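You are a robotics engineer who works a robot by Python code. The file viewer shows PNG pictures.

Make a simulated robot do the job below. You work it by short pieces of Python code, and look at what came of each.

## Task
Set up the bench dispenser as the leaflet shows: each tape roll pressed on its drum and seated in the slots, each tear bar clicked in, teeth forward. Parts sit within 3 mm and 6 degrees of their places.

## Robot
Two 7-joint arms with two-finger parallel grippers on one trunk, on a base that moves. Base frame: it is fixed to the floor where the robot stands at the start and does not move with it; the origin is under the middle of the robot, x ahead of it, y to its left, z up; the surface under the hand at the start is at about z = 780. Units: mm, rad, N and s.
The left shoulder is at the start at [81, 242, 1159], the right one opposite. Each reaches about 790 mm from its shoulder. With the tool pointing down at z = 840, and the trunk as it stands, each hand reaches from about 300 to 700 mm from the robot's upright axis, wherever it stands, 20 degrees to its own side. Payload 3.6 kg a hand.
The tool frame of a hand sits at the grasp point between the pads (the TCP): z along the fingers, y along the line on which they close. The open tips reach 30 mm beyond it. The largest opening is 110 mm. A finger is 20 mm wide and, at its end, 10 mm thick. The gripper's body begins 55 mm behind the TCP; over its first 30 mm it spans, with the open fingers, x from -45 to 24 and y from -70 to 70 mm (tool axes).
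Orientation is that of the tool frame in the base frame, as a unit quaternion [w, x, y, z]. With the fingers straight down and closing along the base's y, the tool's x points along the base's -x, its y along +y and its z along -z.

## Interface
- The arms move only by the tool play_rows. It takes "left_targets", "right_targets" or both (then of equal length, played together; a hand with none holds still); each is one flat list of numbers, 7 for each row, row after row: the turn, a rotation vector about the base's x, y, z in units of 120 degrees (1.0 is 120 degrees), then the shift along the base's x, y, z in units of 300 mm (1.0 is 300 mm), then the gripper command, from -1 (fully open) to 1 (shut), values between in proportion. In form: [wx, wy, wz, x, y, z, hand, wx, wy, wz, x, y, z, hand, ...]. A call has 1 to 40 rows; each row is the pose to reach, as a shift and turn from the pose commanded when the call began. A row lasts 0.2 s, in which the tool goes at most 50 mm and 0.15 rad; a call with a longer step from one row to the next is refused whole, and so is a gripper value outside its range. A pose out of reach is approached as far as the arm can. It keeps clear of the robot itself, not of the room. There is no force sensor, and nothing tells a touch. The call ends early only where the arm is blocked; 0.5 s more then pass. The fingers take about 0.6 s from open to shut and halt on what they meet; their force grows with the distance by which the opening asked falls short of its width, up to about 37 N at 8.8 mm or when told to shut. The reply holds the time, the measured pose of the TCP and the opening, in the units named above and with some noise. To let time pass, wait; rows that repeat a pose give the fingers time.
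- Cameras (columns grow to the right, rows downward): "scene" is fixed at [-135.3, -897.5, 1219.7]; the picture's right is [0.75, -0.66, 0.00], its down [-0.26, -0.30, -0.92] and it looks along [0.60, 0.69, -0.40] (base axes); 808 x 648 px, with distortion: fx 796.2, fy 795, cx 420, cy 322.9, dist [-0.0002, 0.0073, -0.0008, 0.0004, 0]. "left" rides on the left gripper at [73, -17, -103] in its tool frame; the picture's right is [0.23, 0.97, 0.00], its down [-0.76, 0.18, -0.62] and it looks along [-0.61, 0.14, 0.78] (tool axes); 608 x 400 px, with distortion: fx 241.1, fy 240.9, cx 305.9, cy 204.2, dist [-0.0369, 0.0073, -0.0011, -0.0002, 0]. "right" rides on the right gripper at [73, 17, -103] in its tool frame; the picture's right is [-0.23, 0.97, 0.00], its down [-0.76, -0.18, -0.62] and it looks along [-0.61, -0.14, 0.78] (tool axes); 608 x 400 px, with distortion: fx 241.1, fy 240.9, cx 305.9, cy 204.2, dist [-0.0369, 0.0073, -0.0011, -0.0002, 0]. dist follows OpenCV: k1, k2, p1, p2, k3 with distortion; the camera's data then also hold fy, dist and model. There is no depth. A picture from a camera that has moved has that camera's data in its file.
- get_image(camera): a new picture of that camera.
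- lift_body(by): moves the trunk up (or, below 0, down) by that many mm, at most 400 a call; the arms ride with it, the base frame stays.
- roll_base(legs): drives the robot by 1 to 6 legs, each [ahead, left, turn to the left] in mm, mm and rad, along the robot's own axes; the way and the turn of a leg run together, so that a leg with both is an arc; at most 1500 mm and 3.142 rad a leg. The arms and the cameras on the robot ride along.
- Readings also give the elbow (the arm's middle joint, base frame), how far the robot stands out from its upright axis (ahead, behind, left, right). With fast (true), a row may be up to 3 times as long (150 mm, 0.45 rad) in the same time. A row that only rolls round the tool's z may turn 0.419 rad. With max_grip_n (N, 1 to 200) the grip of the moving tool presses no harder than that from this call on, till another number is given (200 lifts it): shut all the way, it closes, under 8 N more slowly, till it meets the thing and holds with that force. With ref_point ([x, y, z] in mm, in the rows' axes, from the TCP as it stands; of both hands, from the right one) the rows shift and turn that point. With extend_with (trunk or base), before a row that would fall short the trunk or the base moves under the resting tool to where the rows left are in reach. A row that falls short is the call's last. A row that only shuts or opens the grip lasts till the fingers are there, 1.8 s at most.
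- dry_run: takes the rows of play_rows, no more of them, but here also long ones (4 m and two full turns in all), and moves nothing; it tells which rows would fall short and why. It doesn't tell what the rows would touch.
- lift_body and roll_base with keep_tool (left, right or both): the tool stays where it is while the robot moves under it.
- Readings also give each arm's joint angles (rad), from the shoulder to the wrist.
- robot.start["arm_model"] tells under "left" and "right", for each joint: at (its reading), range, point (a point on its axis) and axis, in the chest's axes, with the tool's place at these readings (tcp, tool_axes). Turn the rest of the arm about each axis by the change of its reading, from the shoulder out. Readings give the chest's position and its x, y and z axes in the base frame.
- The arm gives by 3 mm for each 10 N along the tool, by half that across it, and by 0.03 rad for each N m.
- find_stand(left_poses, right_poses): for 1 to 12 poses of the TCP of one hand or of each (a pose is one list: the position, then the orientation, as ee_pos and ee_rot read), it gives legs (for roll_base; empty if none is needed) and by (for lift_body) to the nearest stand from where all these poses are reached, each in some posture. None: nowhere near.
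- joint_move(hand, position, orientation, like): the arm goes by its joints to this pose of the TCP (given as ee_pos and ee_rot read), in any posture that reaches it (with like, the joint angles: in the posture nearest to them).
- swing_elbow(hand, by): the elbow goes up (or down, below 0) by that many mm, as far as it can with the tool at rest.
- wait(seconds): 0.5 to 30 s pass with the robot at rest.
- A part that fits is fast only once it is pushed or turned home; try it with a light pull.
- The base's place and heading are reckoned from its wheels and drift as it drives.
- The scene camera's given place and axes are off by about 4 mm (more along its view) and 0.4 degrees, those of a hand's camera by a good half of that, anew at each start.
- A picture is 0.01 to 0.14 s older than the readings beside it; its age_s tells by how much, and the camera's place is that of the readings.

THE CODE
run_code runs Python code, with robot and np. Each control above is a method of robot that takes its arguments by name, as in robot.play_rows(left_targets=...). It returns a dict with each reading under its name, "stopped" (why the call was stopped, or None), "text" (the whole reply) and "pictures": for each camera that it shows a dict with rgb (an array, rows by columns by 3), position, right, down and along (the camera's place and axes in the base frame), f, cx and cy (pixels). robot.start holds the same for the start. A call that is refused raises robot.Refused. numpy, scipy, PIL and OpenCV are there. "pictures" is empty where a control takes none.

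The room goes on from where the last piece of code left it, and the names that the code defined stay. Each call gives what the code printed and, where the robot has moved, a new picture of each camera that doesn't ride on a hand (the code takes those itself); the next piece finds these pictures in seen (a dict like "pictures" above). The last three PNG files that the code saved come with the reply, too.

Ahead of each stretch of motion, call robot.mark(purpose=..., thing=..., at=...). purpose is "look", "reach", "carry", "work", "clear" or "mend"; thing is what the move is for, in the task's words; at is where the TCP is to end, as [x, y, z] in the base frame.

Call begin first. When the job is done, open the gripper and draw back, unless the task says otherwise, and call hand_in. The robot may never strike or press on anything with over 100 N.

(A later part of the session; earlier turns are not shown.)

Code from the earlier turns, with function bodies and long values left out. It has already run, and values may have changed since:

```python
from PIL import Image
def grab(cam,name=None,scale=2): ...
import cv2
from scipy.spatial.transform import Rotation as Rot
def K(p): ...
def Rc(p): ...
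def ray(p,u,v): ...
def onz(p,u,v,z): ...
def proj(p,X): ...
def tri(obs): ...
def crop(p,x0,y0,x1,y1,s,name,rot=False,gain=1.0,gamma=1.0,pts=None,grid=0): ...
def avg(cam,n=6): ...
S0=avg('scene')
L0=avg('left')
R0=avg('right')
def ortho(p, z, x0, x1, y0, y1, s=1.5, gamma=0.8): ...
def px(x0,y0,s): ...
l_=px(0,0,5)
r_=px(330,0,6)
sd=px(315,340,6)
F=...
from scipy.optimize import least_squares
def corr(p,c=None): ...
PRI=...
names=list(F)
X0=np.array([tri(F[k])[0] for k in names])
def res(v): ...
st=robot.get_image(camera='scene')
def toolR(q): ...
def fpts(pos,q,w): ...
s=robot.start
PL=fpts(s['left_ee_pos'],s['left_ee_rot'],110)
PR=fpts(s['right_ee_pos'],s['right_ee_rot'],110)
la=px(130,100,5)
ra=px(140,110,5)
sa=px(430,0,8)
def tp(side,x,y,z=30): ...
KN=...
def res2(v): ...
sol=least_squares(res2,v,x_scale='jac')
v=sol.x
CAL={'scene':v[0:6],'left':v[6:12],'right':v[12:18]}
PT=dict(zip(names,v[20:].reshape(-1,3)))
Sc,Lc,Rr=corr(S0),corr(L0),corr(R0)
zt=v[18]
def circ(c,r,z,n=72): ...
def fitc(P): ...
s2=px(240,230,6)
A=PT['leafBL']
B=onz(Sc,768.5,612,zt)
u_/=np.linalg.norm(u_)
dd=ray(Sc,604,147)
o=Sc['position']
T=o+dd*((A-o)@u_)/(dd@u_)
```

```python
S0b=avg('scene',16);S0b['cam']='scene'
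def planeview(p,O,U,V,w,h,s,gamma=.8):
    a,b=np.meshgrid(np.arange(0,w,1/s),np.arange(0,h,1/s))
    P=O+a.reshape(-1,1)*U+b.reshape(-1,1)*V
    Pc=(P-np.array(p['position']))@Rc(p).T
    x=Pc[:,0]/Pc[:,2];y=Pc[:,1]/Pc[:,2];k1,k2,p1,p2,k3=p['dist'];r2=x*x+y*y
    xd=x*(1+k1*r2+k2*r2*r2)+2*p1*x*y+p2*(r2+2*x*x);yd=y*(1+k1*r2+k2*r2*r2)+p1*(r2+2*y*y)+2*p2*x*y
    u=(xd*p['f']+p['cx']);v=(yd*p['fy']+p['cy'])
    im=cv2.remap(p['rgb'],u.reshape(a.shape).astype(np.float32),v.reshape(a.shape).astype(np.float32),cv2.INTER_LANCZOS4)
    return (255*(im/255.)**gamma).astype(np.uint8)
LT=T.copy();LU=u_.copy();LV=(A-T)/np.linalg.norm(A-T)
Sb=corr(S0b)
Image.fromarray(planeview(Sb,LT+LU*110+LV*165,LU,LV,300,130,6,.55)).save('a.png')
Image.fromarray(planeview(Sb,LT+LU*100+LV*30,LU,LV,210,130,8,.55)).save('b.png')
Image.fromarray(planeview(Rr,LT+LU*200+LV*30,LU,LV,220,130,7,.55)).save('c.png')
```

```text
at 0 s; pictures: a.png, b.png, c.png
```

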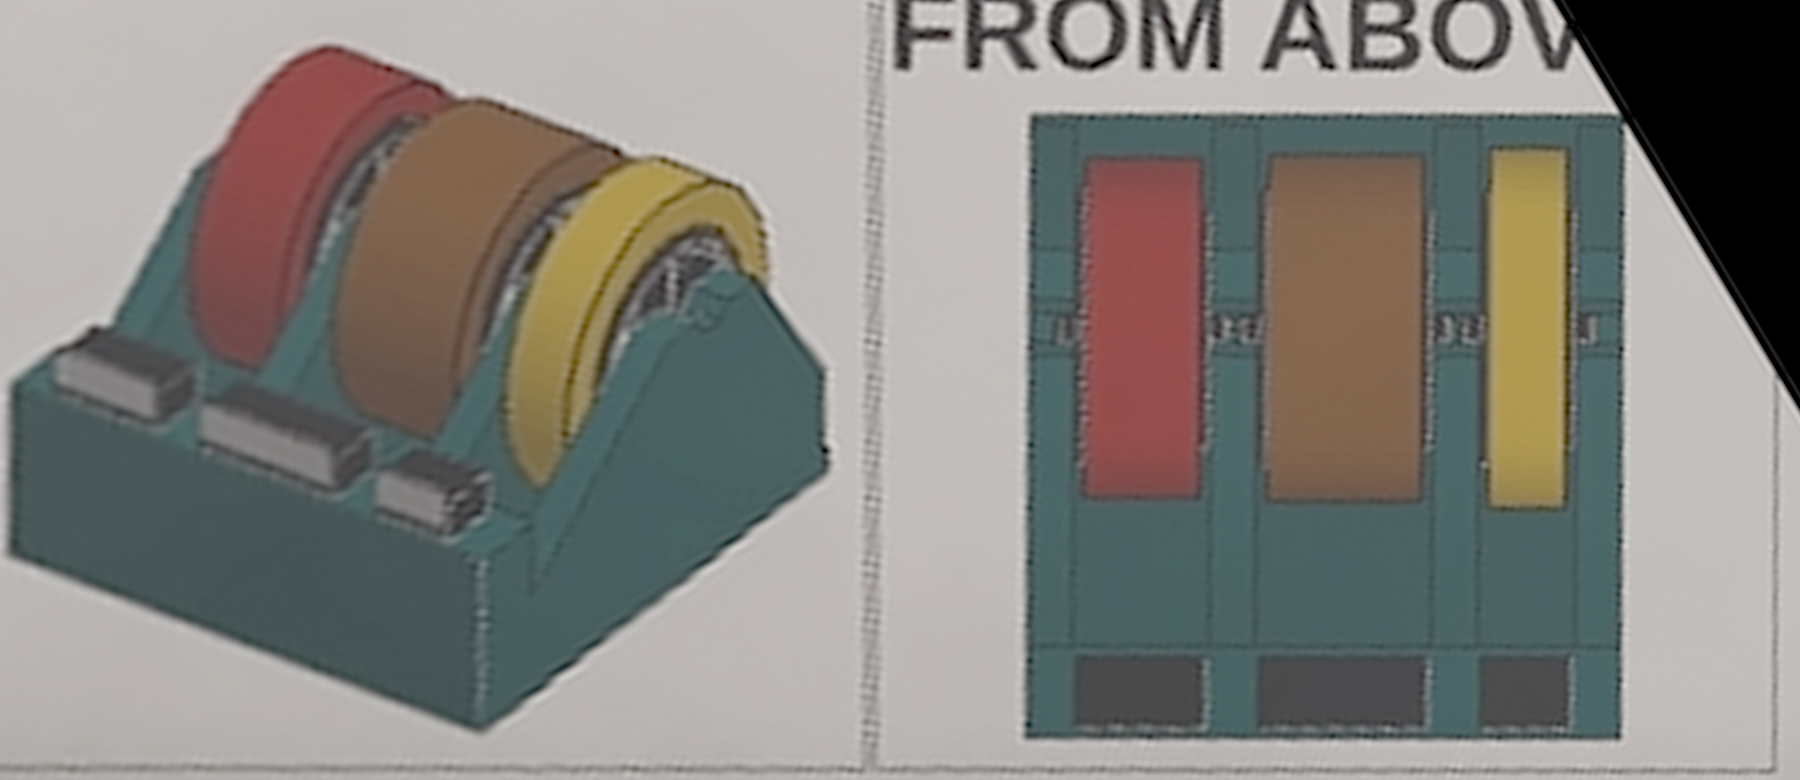

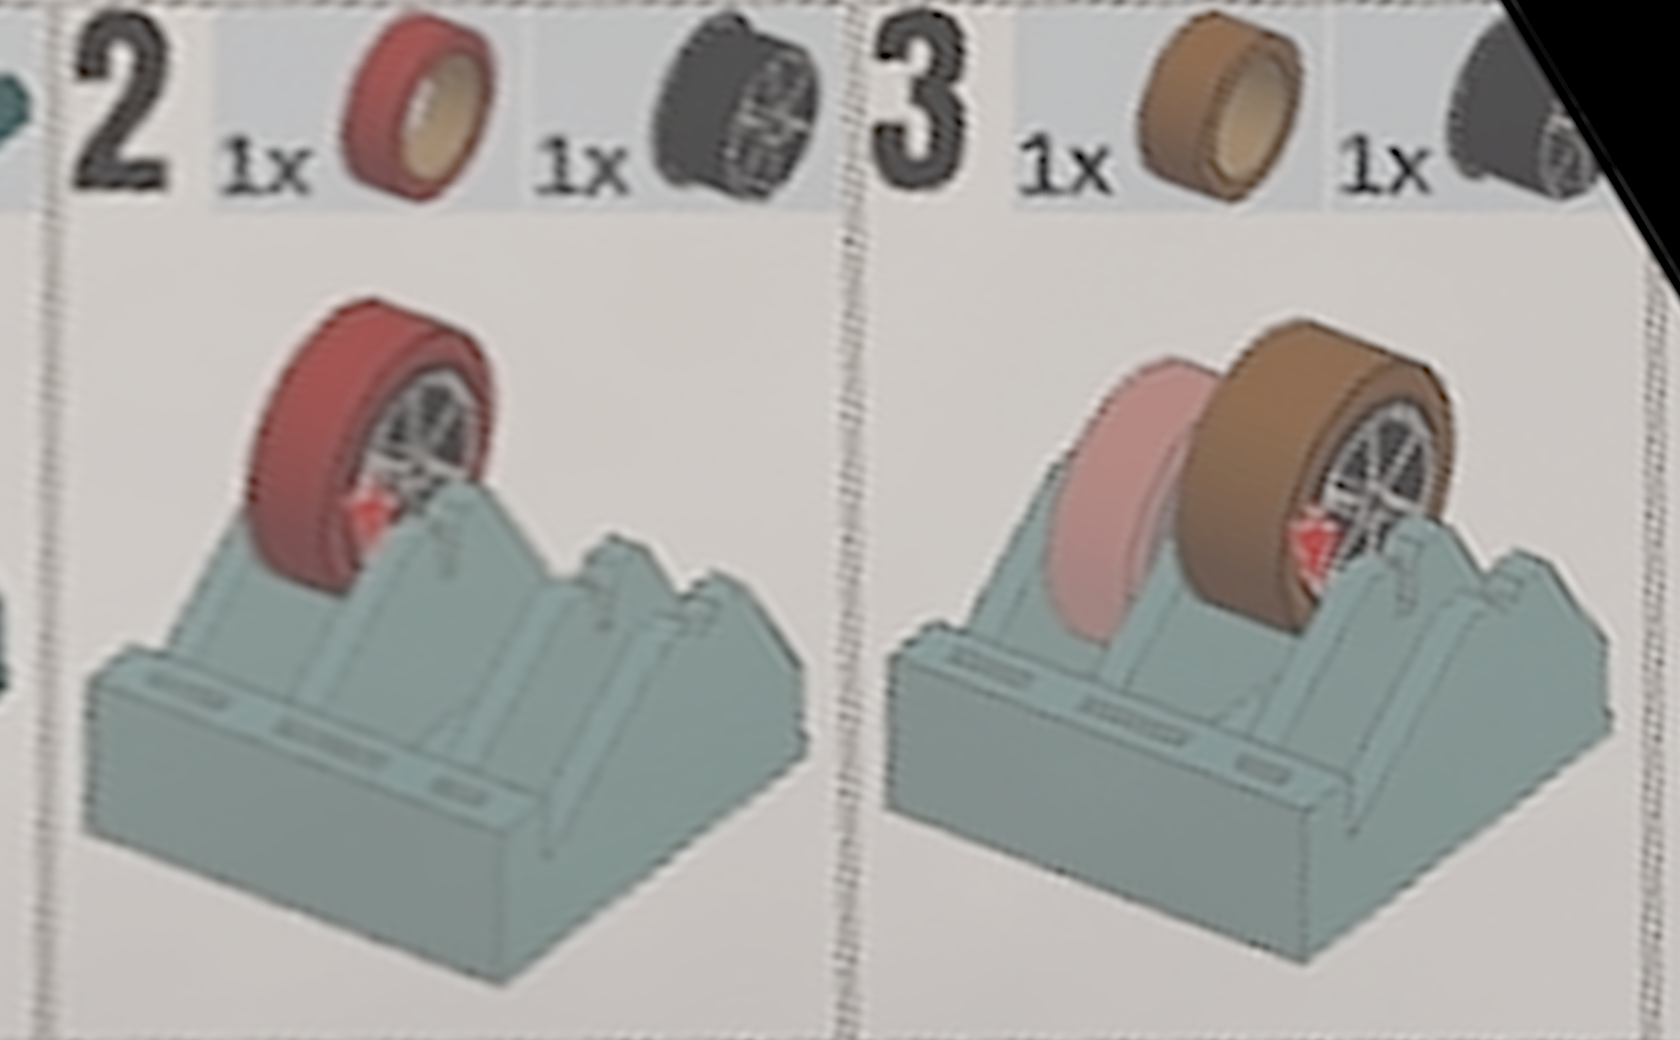

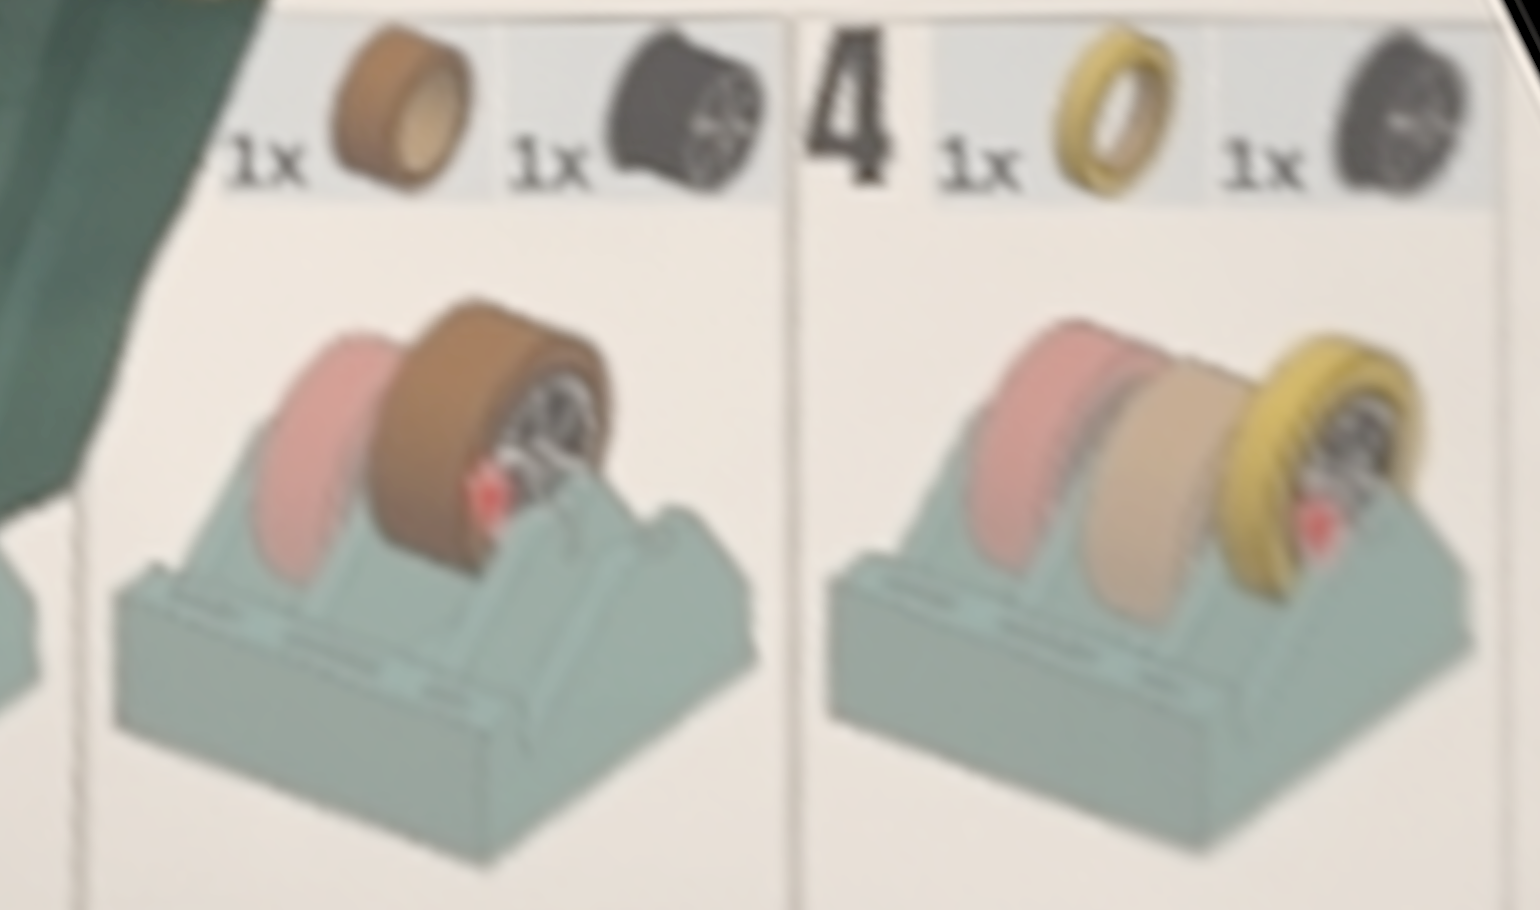

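```python
for z in range(300,1300,100): print(z,proj(Sc,[[0,0,z],[100,0,z],[200,0,z]]).round(0).tolist())
def quat(R):
    q=Rot.from_matrix(R).as_quat();return [float(q[3]),float(q[0]),float(q[1]),float(q[2])]
Z=np.array([0,0,1.])
def hv(a): a=np.radians(a);return np.array([np.cos(a),np.sin(a),0])
def Rt(az,tilt):
    # camera toward -hv(az); fingers tilt toward +hv(az) by tilt (camera low if tilt>0)
    h=hv(az);t=np.radians(tilt);z=np.sin(t)*h-np.cos(t)*Z;x=-np.cos(t)*h-np.sin(t)*Z
    return np.stack([x,np.cross(z,x),z],1)
for az,t in[(0,0),(-14,0),(-104,0),(76,0),(-14,15),(-104,30),(-104,45)]:
    p=[[703,-482,815]+quat(Rt(az,t))]
    print(az,t,'R',robot.find_stand(right_poses=p)['text'][:300])
    print(az,t,'L',robot.find_stand(left_poses=p)['text'][:300])
r=robot.dry_run(right_targets=[0,0,0,(703-442.6)/300,(-482+359.7)/300,0,-1, 0,0,0,(703-442.6)/300,(-482+359.7)/300,(815-1089.6)/300,-1]);print(r)
```

```text
300 [[56.0, 725.0], [129.0, 685.0], [195.0, 649.0]]
400 [[42.0, 669.0], [118.0, 631.0], [187.0, 597.0]]
500 [[26.0, 609.0], [107.0, 573.0], [178.0, 541.0]]
600 [[10.0, 544.0], [94.0, 511.0], [169.0, 481.0]]
700 [[-8.0, 474.0], [81.0, 443.0], [159.0, 416.0]]
800 [[-28.0, 397.0], [66.0, 369.0], [149.0, 346.0]]
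900 [[-50.0, 312.0], [50.0, 289.0], [137.0, 270.0]]
1000 [[-74.0, 219.0], [32.0, 202.0], [125.0, 187.0]]
1100 [[-101.0, 115.0], [13.0, 105.0], [111.0, 96.0]]
1200 [[-131.0, -1.0], [-9.0, -2.0], [96.0, -3.0]]
0 0 R legs: [[150.0, -75.0, 0.0], [0.0, 0.0, 0.262]]
by: 0.0
0 0 L legs: [[75.0, -300.0, 0.0], [0.0, 0.0, -1.047]]
by: 0.0
-14 0 R legs: [[150.0, -75.0, 0.0], [0.0, 0.0, 0.262]]
by: 0.0
-14 0 L legs: [[75.0, -300.0, 0.0], [0.0, 0.0, -1.047]]
by: 0.0
-104 0 R legs: [[150.0, -75.0, 0.0], [0.0, 0.0, 0.262]]
by: 0.0
-104 0 L legs: [[75.0, -300.0, 0.0], [0.0, 0.0, -1.047]]
by: 0.0
76 0 R legs: [[150.0, -75.0, 0.0], [0.0, 0.0, 0.262]]
by: 0.0
76 0 L legs: [[75.0, -300.0, 0.0], [0.0, 0.0, -1.047]]
by: 0.0
-14 15 R legs: [[150.0, -75.0, 0.0]]
by: 0.0
-14 15 L legs: [[150.0, -150.0, 0.0], [0.0, 0.0, -1.047]]
by: 0.0
-104 30 R legs: [[150.0, -75.0, 0.0], [0.0, 0.0, 0.262]]
by: 0.0
-104 30 L legs: [[150.0, -150.0, 0.0], [0.0, 0.0, -1.047]]
by: 0.0
-104 45 R legs: [[75.0, -75.0, 0.0], [0.0, 0.0, 0.524]]
by: -100.0
-104 45 L legs: [[150.0, -150.0, 0.0], [0.0, 0.0, -1.047]]
by: 0.0
{'stopped': None, 'text': 'right hand would fall short: row 1, 2 (row 1: the arm is stretched; short by 77.0 mm and 0.0 rad; the last pose is in reach with the trunk moved by -200.0 mm; with extend_with the robot looks for a place from which the rows are in reach)', 'right hand would fall short': 'row 1, 2 (row 1: the arm is stretched; short by 77.0 mm and 0.0 rad; the last pose is in reach with the trunk moved by -200.0 mm; with extend_with the robot looks for a place from which the rows are in reach)', 'pictures': {}}
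at 0 s; pictures: scene
```

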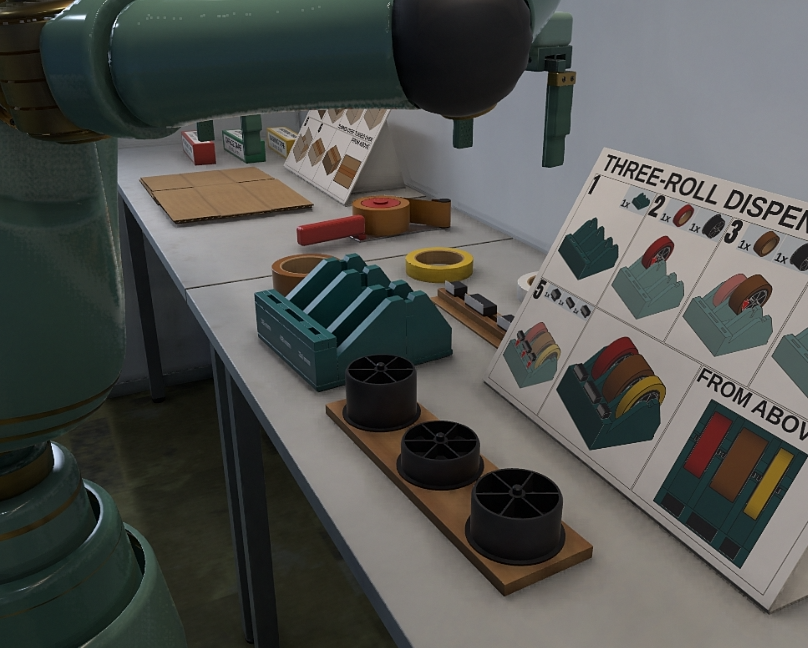

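```python
import time,re
CMD={'right':(np.array(s['right_ee_pos']),toolR(s['right_ee_rot'])),'left':(np.array(s['left_ee_pos']),toolR(s['left_ee_rot']))}
def row(side,p,R,g,base=None):
    p0,R0_=base or CMD[side]
    return list(Rot.from_matrix(R@R0_.T).as_rotvec()/np.radians(120))+list((np.array(p)-p0)/300)+[g]
t0=time.time()
for z in(700,900,1100,1300):
  for x in(850,900,950,1000,1050,1100,1150):
    r=robot.dry_run(right_targets=[float(a) for a in row('right',[x,-242,z],Rt(0,90),-1)])
    print(z,x,r['text'][28:230])
print(time.time()-t0)
```

```text
700 850  row 1 (row 1: the arm is stretched; short by 118.0 mm and 0.332 rad; the last pose is in reach with the trunk moved by -200.0 mm; with extend_with the robot looks for a place from which the rows are in
700 900  row 1 (row 1: the arm is stretched; short by 153.0 mm and 0.401 rad; the last pose is in reach with the trunk moved by -250.0 mm; with extend_with the robot looks for a place from which the rows are in
700 950  row 1 (row 1: the arm is stretched; short by 196.0 mm and 0.471 rad; the last pose is in reach with the trunk moved by -250.0 mm; with extend_with the robot looks for a place from which the rows are in
700 1000  row 1 (row 1: the arm is stretched; short by 245.0 mm and 0.559 rad; no clear posture reaches the last pose from here; it does with the base 200.0 mm ahead and 0.0 to the left and the trunk moved by -1
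700 1050  row 1 (row 1: the arm is stretched; short by 296.0 mm and 0.628 rad; no clear posture reaches the last pose from here; it does with the base 300.0 mm ahead and 0.0 to the left and the trunk moved by -1
700 1100  row 1 (row 1: the arm is stretched; short by 346.0 mm and 0.698 rad; no clear posture reaches the last pose from here; it does with the base 300.0 mm ahead and 0.0 to the left and the trunk moved by -1
700 1150  row 1 (row 1: the arm is stretched; short by 400.0 mm and 0.768 rad; no clear posture reaches the last pose from here; it does with the base 450.0 mm ahead and 0.0 to the left and the trunk moved by -1
900 850  row 1 (row 1: the arm is stretched; short by 37.0 mm and 0.122 rad; the last pose is in reach with the trunk moved by -150.0 mm; with extend_with the robot looks for a place from which the rows are in 
900 900  row 1 (row 1: the arm is stretched; short by 69.0 mm and 0.209 rad; the last pose is in reach with the trunk moved by -200.0 mm; with extend_with the robot looks for a place from which the rows are in 
900 950  row 1 (row 1: the arm is stretched; short by 116.0 mm and 0.332 rad; the last pose is in reach with the trunk moved by -200.0 mm; with extend_with the robot looks for a place from which the rows are in
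900 1000  row 1 (row 1: the arm is stretched; short by 169.0 mm and 0.436 rad; no clear posture reaches the last pose from here; it does with the base 200.0 mm ahead and 0.0 to the left and the trunk moved by -1
900 1050  row 1 (row 1: the arm is stretched; short by 225.0 mm and 0.559 rad; no clear posture reaches the last pose from here; it does with the base 200.0 mm ahead and 0.0 to the left and the trunk moved by -1
900 1100  row 1 (row 1: the arm is stretched; short by 284.0 mm and 0.646 rad; no clear posture reaches the last pose from here; it does with the base 300.0 mm ahead and 0.0 to the left and the trunk moved by -1
900 1150  row 1 (row 1: the arm is stretched; short by 343.0 mm and 0.716 rad; no clear posture reaches the last pose from here; it does with the base 300.0 mm ahead and 0.0 to the left and the trunk moved by -1
1100 850 
1100 900  row 1 (row 1: the arm is stretched; short by 28.0 mm and 0.087 rad; the last pose is in reach with the trunk moved by -100.0 mm; with extend_with the robot looks for a place from which the rows are in 
1100 950  row 1 (row 1: the arm is stretched; short by 83.0 mm and 0.244 rad; the last pose is in reach with the trunk moved by -250.0 mm; with extend_with the robot looks for a place from which the rows are in 
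1100 1000  row 1 (row 1: the arm is stretched; short by 143.0 mm and 0.401 rad; no clear posture reaches the last pose from here; it does with the base 200.0 mm ahead and 0.0 to the left; with extend_with the rob
1100 1050  row 1 (row 1: the arm is stretched; short by 206.0 mm and 0.524 rad; no clear posture reaches the last pose from here; it does with the base 200.0 mm ahead and 0.0 to the left and the trunk moved by -1
1100 1100  row 1 (row 1: the arm is stretched; short by 270.0 mm and 0.628 rad; no clear posture reaches the last pose from here; it does with the base 300.0 mm ahead and 0.0 to the left; with extend_with the rob
1100 1150  row 1 (row 1: the arm is stretched; short by 334.0 mm and 0.733 rad; no clear posture reaches the last pose from here; it does with the base 300.0 mm ahead and 0.0 to the left and the trunk moved by -1
1300 850 
1300 900  row 1 (row 1: the arm is stretched; short by 52.0 mm and 0.157 rad; no clear posture reaches the last pose from here; it does with the base 100.0 mm ahead and 0.0 to the left; with extend_with the robo
1300 950  row 1 (row 1: the arm is stretched; short by 118.0 mm and 0.332 rad; no clear posture reaches the last pose from here; it does with the base 200.0 mm ahead and 0.0 to the left; with extend_with the rob
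1300 1000  row 1 (row 1: the arm is stretched; short by 186.0 mm and 0.489 rad; no clear posture reaches the last pose from here; it does with the base 200.0 mm ahead and 0.0 to the left; with extend_with the rob
1300 1050  row 1 (row 1: the arm is stretched; short by 252.0 mm and 0.593 rad; no clear posture reaches the last pose from here; it does with the base 300.0 mm ahead and 0.0 to the left; with extend_with the rob
1300 1100  row 1 (row 1: the arm is stretched; short by 316.0 mm and 0.698 rad; no clear posture reaches the last pose from here; it does with the base 300.0 mm ahead and 0.0 to the left; with extend_with the rob
1300 1150  row 1 (row 1: the arm is stretched; short by 380.0 mm and 0.803 rad; no clear posture reaches the last pose from here; it does with the base 450.0 mm ahead and 0.0 to the left; with extend_with the rob
14.246308326721191
at 0 s; pictures: scene
```

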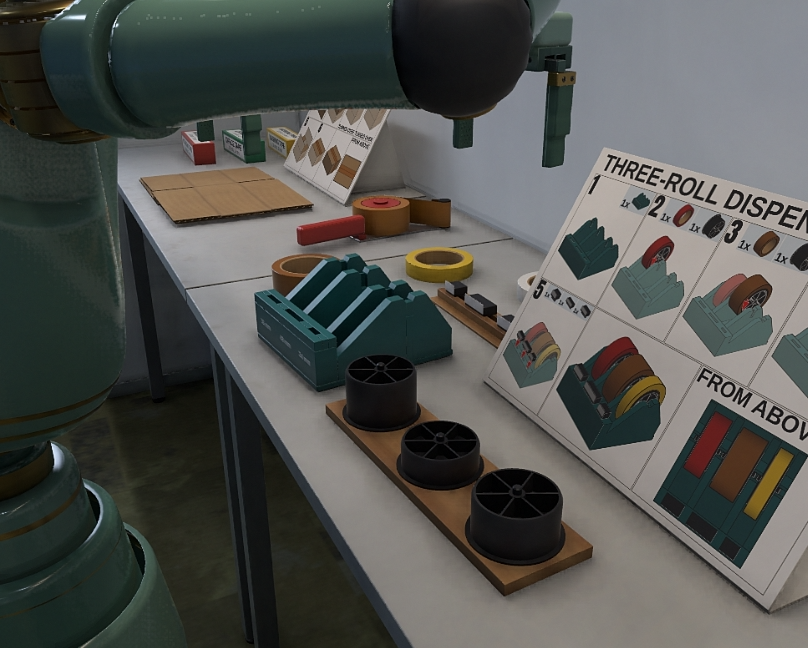

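```python
AM=s['arm_model']
CH0=np.array(s['chest position']);CA0=np.array(s['chest axes']).T
def fk(side,q,chp=CH0,cha=CA0):
    m=AM[side];R=np.eye(3);t=np.zeros(3);P=[];Ax=[]
    for i in range(7):
        p=np.array(m['point'][i]);a=np.array(m['axis'][i]);a=a/np.linalg.norm(a)
        P.append(R@p+t);Ax.append(R@a)
        Ri=Rot.from_rotvec(a*(q[i]-m['at'][i])).as_matrix()
        t=R@(p-Ri@p)+t;R=R@Ri
    tcp=R@np.array(m['tcp'])+t;TR=R@np.array(m['tool_axes']).T
    return chp+cha@tcp,cha@TR,chp+np.array(P)@cha.T,np.array(Ax)@cha.T
q0=np.array(s['right_joint angles']);ql0=np.array(s['left_joint angles'])
print(fk('right',q0)[:3])
def ik(side,p,R,q,chp=CH0,cha=CA0,it=60,elb=None):
    q=np.array(q,float);rg=np.array(AM[side]['range'])
    for k in range(it):
        tp_,TR,P,Ax=fk(side,q,chp,cha)
        e=np.r_[(p-tp_)/200,Rot.from_matrix(R@TR.T).as_rotvec()]
        J=np.vstack([np.cross(Ax,tp_-P).T/200,Ax.T])
        dq=J.T@np.linalg.solve(J@J.T+1e-4*np.eye(6),e)
        if elb is not None and k<it-8:
            Je=np.array([np.cross(Ax[i],P[3]-P[i]) if i<3 else np.zeros(3) for i in range(7)]).T/200
            N=np.eye(7)-np.linalg.pinv(J)@J
            dq+=N@Je.T@np.array(elb)*.3
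        n=np.abs(dq).max()
        if n>.25:dq*=.25/n
        q=np.clip(q+dq,rg[:,0]+.02,rg[:,1]-.02)
        if elb is None and np.abs(e).max()<1e-4:break
    tp_,TR,P,Ax=fk(side,q,chp,cha)
    return q,np.linalg.norm(p-tp_),np.linalg.norm(Rot.from_matrix(R@TR.T).as_rotvec()),P
nT=np.array([-LU[1],LU[0],0]);lT=-LU;print(nT,lT)
def stand(n,l,yaw):
    b=n*nT+l*lT;Rz=Rot.from_euler('z',yaw,degrees=True).as_matrix();return b+Rz@CH0,Rz@CA0
def segd(a,b,c,d):
    A_=a+np.linspace(0,1,60)[:,None]*(b-a);u=d-c;t=np.clip((A_-c)@u/(u@u),0,1);return np.linalg.norm(A_-c-t[:,None]*u,axis=1).min()
red=np.array([705,-483,0.])
for (n,l,yaw) in[(90,0,10),(90,0,20),(90,0,30),(80,0,30),(70,0,40),(90,-80,20),(90,-80,30),(80,60,30),(60,0,50)]:
    chp,cha=stand(n,l,yaw)
    for az in(-70,):
        q,e,er,P=ik('right',red+Z*825,Rt(az,0),q0,chp,cha,elb=[0,0,1])
        print((n,l,yaw),az,q.round(2),round(e,1),round(er,2),'elbow',P[3].round(),'clr',round(segd(P[3],P[5],LT,LT+LU*416)))
crop(S0,260,95,430,215,8,'a',gamma=.8)
```

```text
(array([ 440.77, -360.  , 1089.49]), array([[-1.,  0.,  0.],
       [ 0.,  1., -0.],
       [-0., -0., -1.]]), array([[  80.55, -173.2 , 1157.96],
       [  80.55, -241.2 , 1157.94],
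       [ 114.68, -328.23, 1163.17],
       [ 219.37, -520.91, 1185.36],
       [ 302.47, -484.49, 1218.66],
       [ 440.65, -359.8 , 1279.5 ],
       [ 440.65, -359.83, 1224.49]]))
[ 0.97 -0.24  0.  ] [ 0.24  0.97 -0.  ]
(90, 0, 10) -70 [ 1.85  0.89 -2.55  0.87  2.61 -1.16  1.44] 0.2 0.0 elbow [ 457. -436. 1157.] clr 34
(90, 0, 20) -70 [ 1.98  1.24 -2.55  1.06  2.39 -1.16  1.51] 0.0 0.0 elbow [ 458. -451. 1162.] clr 36
(90, 0, 30) -70 [ 1.15  1.6  -1.55  1.14  2.2  -1.25  1.56] 0.0 0.0 elbow [ 449. -453. 1147.] clr 29
(80, 0, 30) -70 [ 1.43  1.56 -1.82  1.07  2.22 -1.28  1.54] 0.0 0.0 elbow [ 448. -444. 1142.] clr 27
(70, 0, 40) -70 [ 0.47  1.73 -1.33  1.    2.7  -1.04  1.17] 0.0 0.0 elbow [ 486. -389. 1180.] clr 45
(90, -80, 20) -70 [ 1.99  1.12 -2.55  1.17  2.34 -1.11  1.72] 0.1 0.0 elbow [ 463. -504. 1172.] clr 44
(90, -80, 30) -70 [ 1.7   1.53 -2.02  1.28  2.08 -1.29  1.82] 0.0 0.0 elbow [ 448. -517. 1143.] clr 31
(80, 60, 30) -70 [ 1.49  1.56 -1.98  0.87  2.39 -1.27  1.3 ] 0.0 0.0 elbow [ 462. -386. 1139.] clr 26
(60, 0, 50) -70 [ 1.34  1.82 -2.27  0.82  2.84 -1.12  1.03] 0.2 0.0 elbow [ 494. -350. 1162.] clr 39
at 0 s; pictures: a.png
```

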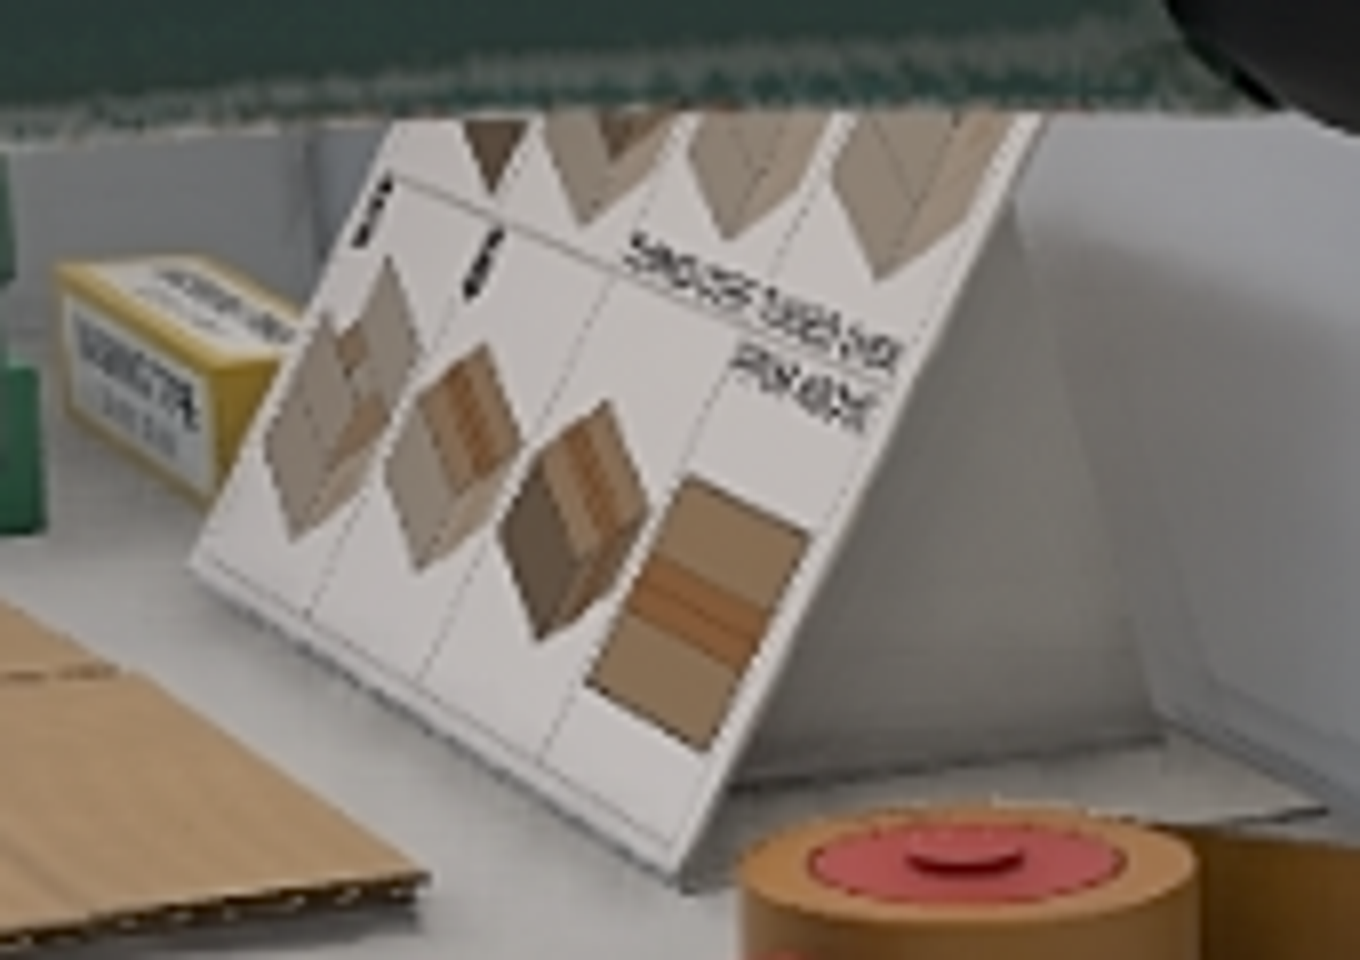

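```python
def selfmotion(side,p,R,q,chp,cha,n=40,step=.08):
    q,e,er,P=ik(side,p,R,q,chp,cha)
    if e>1 or er>.02: return []
    out=[(q,P)];rg=np.array(AM[side]['range'])
    for sg in(1,-1):
        qq=q.copy();prev=None
        for k in range(n):
            tp_,TR,P,Ax=fk(side,qq,chp,cha)
            J=np.vstack([np.cross(Ax,tp_-P).T/200,Ax.T]);nv=np.linalg.svd(J)[2][-1]
            if prev is None: nv*=sg
            elif nv@prev<0: nv=-nv
            prev=nv;qq=qq+nv*step*2
            if (qq<rg[:,0]+.05).any() or (qq>rg[:,1]-.05).any():break
            qq,e,er,P=ik(side,p,R,qq,chp,cha,it=6)
            if e>1:break
            out.append((qq,P))
    return out
LB=PT['leafBL']
def leafclr(P): return min(segd(P[3],P[5],LT,LT+LU*416),segd(P[3],P[5],LT,LB))
def lean(R,direc,deg):
    # move the wrist toward direc
    return Rot.from_rotvec(np.cross(Z,direc)*np.radians(deg)).as_matrix()@R
t0=time.time()
for (n,l,yaw) in[(95,-60,20),(95,-120,20),(95,-200,10),(95,-200,25),(90,-100,35),(85,-100,45),(85,-100,55),(85,-200,45)]:
    chp,cha=stand(n,l,yaw);o=[]
    for d,deg in[(nT,0),(nT,10),(nT,20)]:
        sm=selfmotion('right',red+Z*828,lean(Rt(-70,0),d,deg),q0,chp,cha,n=25)
        if sm:
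            b=max(sm,key=lambda a:leafclr(a[1]));o.append((deg,round(leafclr(b[1])),round(leafclr(sm[0][1])),b[0].round(1).tolist()))
    print('R',(n,l,yaw),o)
for (n,l,yaw) in[(95,-150,-45),(95,-250,-35),(95,-250,-50),(90,-150,-60),(90,-250,-60),(90,-100,-70)]:
    chp,cha=stand(n,l,yaw);o=[]
    for d,deg in[(lT,0),(lT,20),(lT,35)]:
        sm=selfmotion('left',red+Z*822,lean(Rt(-104,0),d,deg),ql0,chp,cha,n=25)
        if sm:
            b=max(sm,key=lambda a:leafclr(a[1]));o.append((deg,round(leafclr(b[1])),round(leafclr(sm[0][1])),b[0].round(1).tolist()))
    print('L',(n,l,yaw),o)
print(time.time()-t0)
_,_,P,_=fk('right',q0)
for i in(1,2,3,4): print(i,proj(Sc,P[i]),np.linalg.norm(P[i]-Sc['position']))
```

```text
R (95, -60, 20) [(0, 55, 18, [0.8, 0.5, 0.6, 1.2, 1.0, -2.5, 1.8]), (10, 51, 21, [1.9, 1.1, -2.5, 0.9, 2.6, -1.4, 1.6]), (20, 31, 17, [1.6, 0.9, -2.2, 0.5, 2.8, -1.8, 1.6])]
R (95, -120, 20) [(0, 56, 16, [0.8, 0.4, 0.5, 1.2, 1.0, -2.5, 1.9]), (10, 54, 20, [1.9, 1.0, -2.5, 1.0, 2.6, -1.4, 1.7]), (20, 36, 18, [1.6, 0.9, -2.2, 0.6, 2.7, -1.8, 1.7])]
R (95, -200, 10) [(0, 44, 4, [1.8, 0.6, -2.5, 1.0, 2.5, -1.2, 1.9]), (10, 34, 9, [1.7, 0.5, -2.4, 0.6, 2.8, -1.5, 1.8])]
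R (95, -200, 25) [(0, 60, 22, [0.8, 0.4, 0.5, 1.3, 1.1, -2.6, 2.1]), (10, 63, 25, [1.9, 1.0, -2.5, 1.1, 2.6, -1.3, 1.9]), (20, 51, 23, [1.7, 0.9, -2.3, 0.8, 2.8, -1.7, 1.8])]
R (90, -100, 35) [(0, 70, 36, [-0.5, 2.0, -0.5, 1.3, 2.7, -0.8, 1.4]), (10, 58, 42, [0.5, 0.7, 0.7, 1.1, 1.5, -2.8, 2.2]), (20, 54, 41, [1.8, 1.3, -2.4, 0.9, 2.7, -1.6, 1.6])]
R (85, -100, 45) [(0, 69, 32, [0.1, 1.9, -1.1, 1.3, 2.7, -0.8, 1.3]), (10, 72, 45, [0.2, 1.8, -1.1, 1.1, 2.8, -1.2, 1.4]), (20, 59, 51, [-0.3, 1.6, -0.4, 0.8, 2.8, -1.6, 1.5])]
R (85, -100, 55) [(0, 66, 11, [0.8, 1.9, -1.9, 1.3, 2.8, -0.8, 1.2]), (10, 68, 23, [1.1, 1.9, -2.0, 1.1, 2.8, -1.2, 1.3]), (20, 53, 32, [1.7, 1.8, -2.4, 0.8, 2.8, -1.6, 1.4])]
R (85, -200, 45) [(0, 78, 43, [-0.4, 2.0, -0.7, 1.4, 2.8, -0.7, 1.4]), (10, 82, 52, [-0.4, 1.9, -0.4, 1.2, 2.7, -1.1, 1.6]), (20, 59, 53, [2.0, 1.5, -2.5, 1.0, 2.6, -1.6, 1.8])]
L (95, -150, -45) [(20, 42, 42, [1.4, 0.4, -1.3, 0.6, 1.9, -1.4, -0.5]), (35, 83, 83, [1.3, 0.5, -1.3, 0.7, 2.1, -1.1, -0.7])]
L (95, -250, -35) [(20, 21, 21, [1.4, 0.3, -1.3, 0.5, 2.0, -1.4, -0.7]), (35, 62, 61, [1.4, 0.4, -1.3, 0.6, 2.2, -1.2, -0.9])]
L (95, -250, -50) [(0, 49, 10, [1.0, 0.1, 0.3, 1.0, 0.7, -2.3, -0.4]), (20, 53, 52, [1.2, 0.8, -1.1, 1.1, 1.9, -1.4, -0.4]), (35, 84, 84, [1.1, 0.9, -1.0, 1.1, 2.1, -1.2, -0.7])]
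L (90, -150, -60) [(0, 50, 22, [1.8, 0.6, -2.4, 0.9, 2.5, -1.2, -0.4]), (20, 66, 65, [1.1, 0.9, -1.0, 1.1, 1.8, -1.4, -0.3]), (35, 97, 96, [1.0, 0.9, -0.9, 1.2, 1.9, -1.2, -0.5])]
L (90, -250, -60) [(0, 60, 26, [0.9, 0.2, 0.5, 1.2, 0.8, -2.5, -0.4]), (20, 61, 55, [1.0, 0.1, 1.0, 1.3, 0.6, -2.4, -0.8]), (35, 85, 81, [0.7, 1.2, -0.7, 1.3, 2.1, -1.1, -0.7])]
L (90, -100, -70) [(0, 57, 36, [1.8, 0.8, -2.4, 1.0, 2.4, -1.2, -0.3]), (20, 73, 72, [0.9, 1.0, -0.7, 1.2, 1.8, -1.4, -0.2]), (35, 103, 99, [0.7, 1.1, -0.6, 1.2, 1.9, -1.1, -0.5])]
3.2412962913513184
1 [[65.13 64.97]] 688.9651928427966
2 [[155.94  63.71]] 619.0973173107524
3 [[451.47  38.38]] 511.7260887510834
4 [[505.34 -22.12]] 594.8842111669817
at 0 s; pictures: none, as the robot has not moved
```

```python
def TF(n,l,z=0): return n*nT+l*lT+z*Z
def toT(p): p=np.array(p);return np.stack([p@nT,p@lT,p[...,2]],-1)
LH=np.linalg.norm(LB-LT)
def boardd(X):
    X=np.atleast_2d(X)-LT;a=np.clip(X@LU,0,416);b=np.clip(X@LV,0,LH);return np.linalg.norm(X-a[:,None]*LU-b[:,None]*LV,axis=1)
def seg(a,b,n=30): return a+np.linspace(0,1,n)[:,None]*(b-a)
def handpts(p,R,side,w=110):
    pts=[]
    for sy in(-1,1):
        for x in(-10,10):
            for z,t in((30,10),(10,10),(5,17),(-55,20)): pts+= [[x,sy*w/2,z],[x,sy*(w/2+t),z]]
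        for x in(-45,24):
            for z in(-55,-85,-120): pts+=[[x,sy*70,z],[x,0,z]]
    cy=-17 if side=='left' else 17
    pts+=[[73+a,cy+b,-103+c] for a in(-22,22) for b in(-22,22) for c in(-22,22)]
    return p+np.array(pts)@R.T
print('red',toT(red),'corner',toT(LT),toT(LB),'base back',toT(onz(Lc,*l_(390,1003),zt)),toT(onz(Lc,*l_(118,915),zt)))
print('green',[toT(onz(Rr,*r_(*q),zt+h)) for h in(24,36) for q in[(215,1350),(92,1258)]],toT(onz(Rr,*r_(95,1205),zt)))
for (n,l,yaw) in[(90,-150,-35),(90,-150,-45),(90,-100,-45),(80,-150,-55),(80,-100,-55),(80,-50,-55),(60,-120,-65)]:
    chp,cha=stand(n,l,yaw);o=[]
    for off,th in[(0,35),(15,35),(25,35),(0,42),(15,42),(25,42),(25,50)]:
        R=Rt(-104+off,th);p=red+Z*803-R[:,2]*15
        q,e,er,P=ik('left',p,R,ql0,chp,cha)
        o.append((off,th,'X' if e>1 else round(boardd(seg(P[4],P[5])).min()),round(np.linalg.norm(P[5]-P[1]))))
    print((n,l,yaw),o)
for off,th in[(0,35),(15,35),(25,35),(25,42),(35,42)]:
    R=Rt(-104+off,th);p=red+Z*803-R[:,2]*15;print(off,th,boardd(handpts(p,R,'left')).min(),toT(handpts(p,R,'left')).min(0),toT(handpts(p,R,'left')).max(0))
print('wall',[toT(onz(Sc,u,v,zt)) for u,v in[(512,238.5),(188,290),(412,648)]])
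```

```text
red [ 800.81 -298.35    0.  ] corner [ 681.75 -189.73 1043.49] [ 533.4  -189.73  782.12] base back [ 725.54 -191.8   781.34] [ 725.72 -283.47  781.34]
green [array([ 801.31, -104.55,  805.34]), array([ 757.97, -155.06,  805.34]), array([ 790.05, -108.8 ,  817.34]), array([ 748.06, -157.75,  817.34])] [ 753.08 -151.47  781.34]
(90, -150, -35) [(0, 35, 'X', 601), (15, 35, 71, 598), (25, 35, 67, 584), (0, 42, 'X', 602), (15, 42, 91, 592), (25, 42, 81, 575), (25, 50, 96, 569)]
(90, -150, -45) [(0, 35, 98, 584), (15, 35, 90, 559), (25, 35, 77, 545), (0, 42, 115, 583), (15, 42, 104, 553), (25, 42, 88, 537), (25, 50, 100, 531)]
(90, -100, -45) [(0, 35, 81, 603), (15, 35, 88, 578), (25, 35, 77, 566), (0, 42, 106, 600), (15, 42, 104, 572), (25, 42, 88, 556), (25, 50, 100, 550)]
(80, -150, -55) [(0, 35, 106, 558), (15, 35, 93, 533), (25, 35, 79, 518), (0, 42, 122, 559), (15, 42, 105, 528), (25, 42, 88, 511), (25, 50, 99, 507)]
(80, -100, -55) [(0, 35, 107, 575), (15, 35, 94, 550), (25, 35, 80, 537), (0, 42, 123, 573), (15, 42, 107, 544), (25, 42, 90, 528), (25, 50, 100, 523)]
(80, -50, -55) [(0, 35, 100, 595), (15, 35, 93, 571), (25, 35, 80, 559), (0, 42, 119, 592), (15, 42, 107, 564), (25, 42, 90, 549), (25, 50, 101, 543)]
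(60, -120, -65) [(0, 35, 104, 556), (15, 35, 90, 530), (25, 35, 76, 515), (0, 42, 120, 557), (15, 42, 103, 526), (25, 42, 86, 509), (25, 50, 92, 505)]
0 35 94.06293918339526 [ 725.82 -315.17  784.98] [ 875.83 -140.22  939.4 ]
15 35 86.9998429618756 [ 708.09 -331.38  784.98] [ 871.   -144.31  939.4 ]
25 35 83.6222809600947 [ 696.36 -341.03  784.98] [ 867.11 -152.91  939.4 ]
25 42 81.79426518796534 [ 691.68 -341.64  785.16] [ 867.11 -147.33  933.44]
35 42 76.85089976325767 [ 674.68 -349.93  785.16] [ 864.08 -160.89  933.44]
wall [array([867.9 , 265.75, 781.34]), array([286.31, 268.99, 781.34]), array([ 278.82, -516.3 ,  781.34])]
at 0 s; pictures: none, as the robot has not moved
```

```python
for cam in('left','right'):
    rs=[robot.get_image(camera=cam) for i in range(20)]
    ps=[r['pictures'][cam] for r in rs]
    print([k for k in rs[0]],np.std([p['position'] for p in ps],0),np.std([p['along'] for p in ps],0)*1000,np.mean([p['position'] for p in ps],0))
    m={k:np.mean([p[k] for p in ps],0) for k in('position','right','down','along')}
    Rw=toolR(s[cam+'_ee_rot']);print(Rw.T@(m['position']-s[cam+'_ee_pos']),(Rc(m)@Rw).round(4).tolist())
print('table back edge',[toT(onz(Rr,*r_(*q),zt)) for q in[(1130,1450),(1660,1462)]],[toT(onz(Rr,u,v,zt)) for u,v in[(2,237),(0,15),(58,115)]])
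print('bl',[toT(onz(Lc,u,v,zt)) for u,v in[(3,246),(30,248)]])
crop(S0b,440,170,600,300,8,'a',gamma=.8,grid=20)
print([toT(onz(Sc,u,v,zt)) for u,v in[(512,238.5),(545,256),(470,220)]])
```

```text
['stopped', 'text', 'taken', 'pictures'] [0. 0. 0.] [0. 0. 0.] [ 275.3   14.5 1154.8]
[  72.43  -15.25 -102.43] [[0.2264, 0.974, 0.0011], [-0.762, 0.1778, -0.6227], [-0.6067, 0.1401, 0.7825]]
['stopped', 'text', 'taken', 'pictures'] [0. 0. 0.] [0. 0. 0.] [ 368.7 -343.5 1191.5]
[  73.9   16.2 -101.9] [[-0.227, 0.9739, 0.0005], [-0.7624, -0.1774, -0.6223], [-0.6059, -0.1416, 0.7828]]
table back edge [array([879.21, 309.59, 781.34]), array([886.8 , 559.26, 781.34])] [array([  884.93, -1012.8 ,   781.34]), array([ 438.57, -662.91,  781.34]), array([ 574.75, -667.41,  781.34])]
bl [array([ 972.23, -368.78,  781.34]), array([ 949.23, -310.35,  781.34])]
[array([867.9 , 265.75, 781.34]), array([864.28, 156.92, 781.34]), array([859.85, 404.04, 781.34])]
at 0 s; pictures: a.png
```

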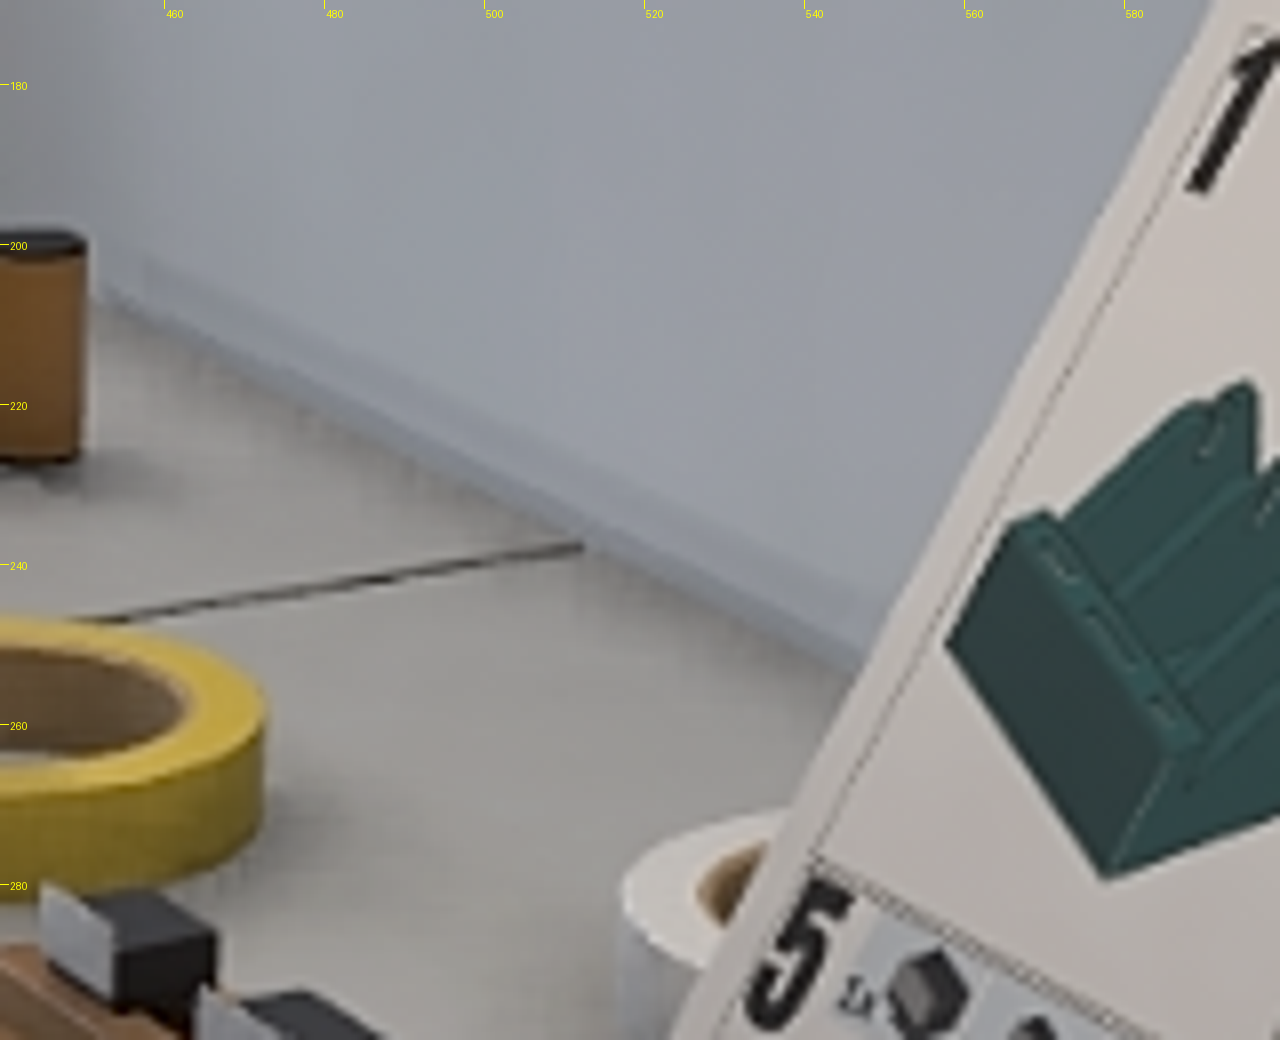

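```python
LAST={}
LOG=[]
def upd(r,reset=()):
    LAST.clear();LAST.update({k:v for k,v in r.items() if k not in('pictures',)})
    LOG.append(dict(LAST))
    for sd_ in reset: CMD[sd_]=(np.array(r[sd_+'_ee_pos']),toolR(r[sd_+'_ee_rot']))
def chest(): return np.array(LAST['chest position']),np.array(LAST['chest axes']).T
robot.mark(purpose='reach',thing='red tape roll',at=[700,-474,815])
r=robot.roll_base(legs=[[111,-138,-0.873]])
upd(r,('left','right'));print(r['text'])
L1=avg('left',4);L1['cam']='left'
crop(L1,0,0,608,400,2,'a')
```

```text
time: 2.7
left_ee_pos: [292.3, -408.9, 1053.6]
left_ee_rot: [0.0, 0.415, 0.91, 0.0]
left_gripper_width: 110.1
left_joint angles: [2.115, 0.34, -1.634, 2.1, 2.447, -1.747, 2.269]
left_elbow: [520.6, -233.3, 1270.0]
right_ee_pos: [60.1, -737.4, 1090.5]
right_ee_rot: [-0.001, 0.415, 0.91, 0.0]
right_gripper_width: 109.9
right_joint angles: [1.892, 1.192, -1.358, 1.895, 2.663, -2.414, 1.656]
right_elbow: [-206.4, -676.6, 1184.3]
trunk travel left (down, up): [-275.0, 488.0]
robot x, y, heading: [42.3, -167.9, -0.855]
stands out: [494.0, 316.0, 376.0, 589.0]
chest position: [82.9, -214.3, 1162.0]
chest axes: [[0.6462, -0.7437, -0.1711], [0.7548, 0.656, -0.0006], [0.1127, -0.1287, 0.9853]]
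at 3 s; pictures: scene, a.png
```

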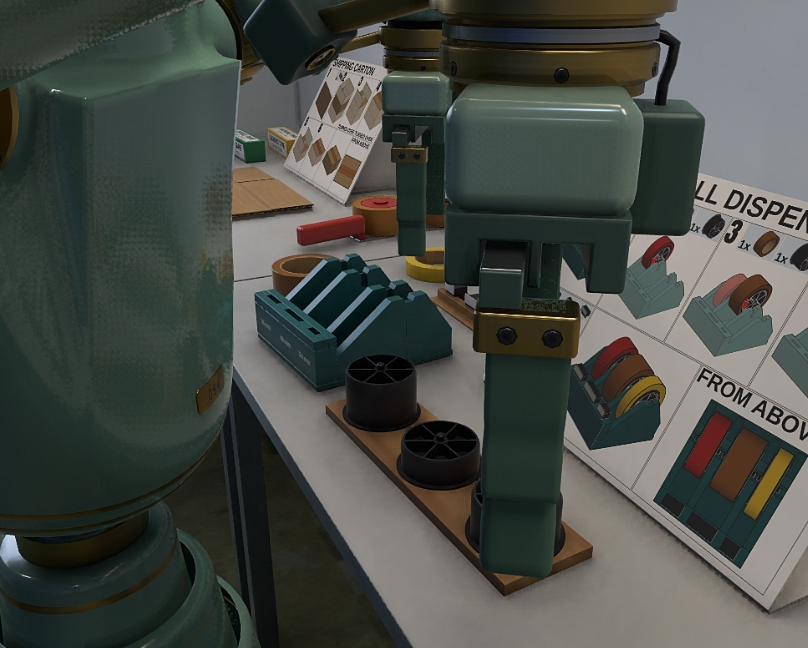

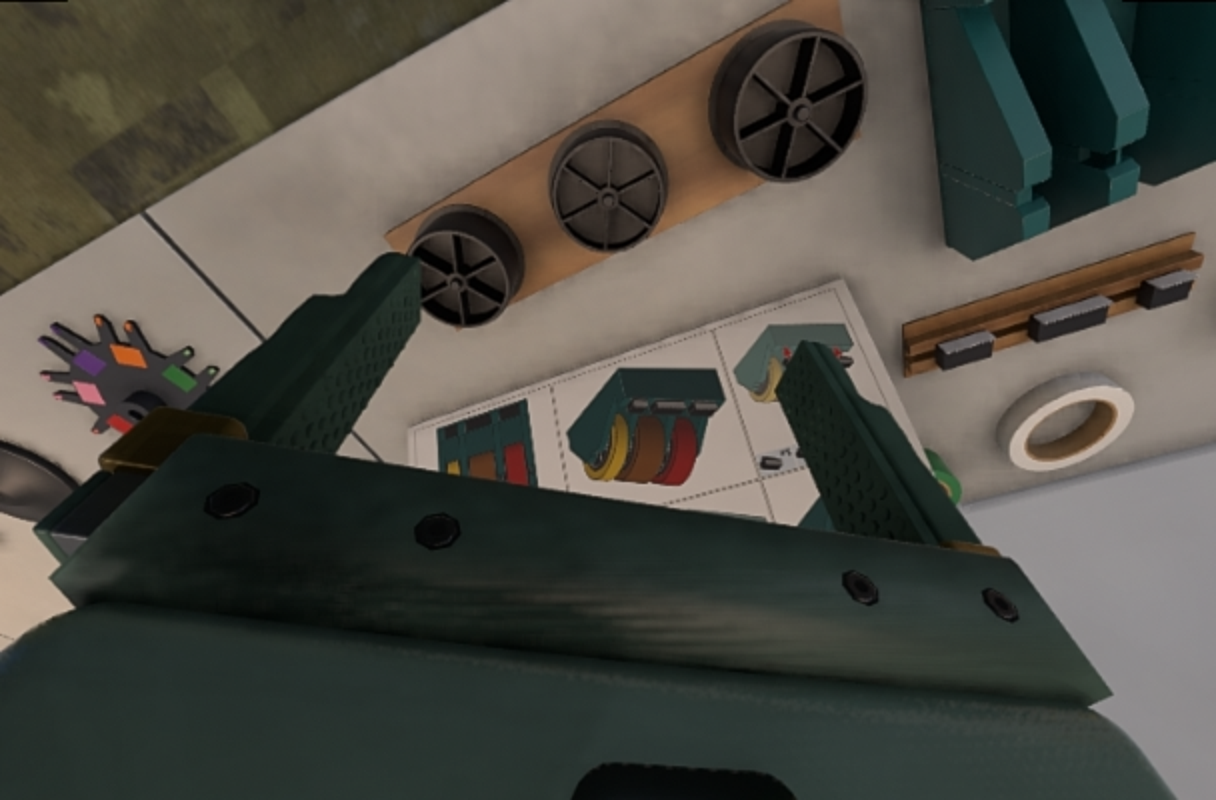

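```python
S1=avg('scene',4);S1['cam']='scene'
DR={'48':np.array([327.5,-303.2,842.5]),'24':np.array([307.1,-419.1,818.7]),'36':np.array([286.7,-535.1,831.1])}
pts=np.vstack([np.array(list(PT.values()))]+[circ(c,35,c[2],24) for c in DR.values()]+list(DR.values()))
uv=proj(corr(L1),pts)
crop(L1,185,0,445,175,7,'a',gamma=.6,pts=uv,grid=20)
crop(L1,400,0,608,245,7,'b',gamma=.6,pts=uv,grid=20)
crop(S1,230,0,720,600,3,'c',gamma=.7,grid=20,pts=proj(corr(S1),np.vstack([fpts(LAST[k+'_ee_pos'],LAST[k+'_ee_rot'],110) for k in('left','right')])))
```

```text
at 3 s; pictures: a.png, b.png, c.png
```

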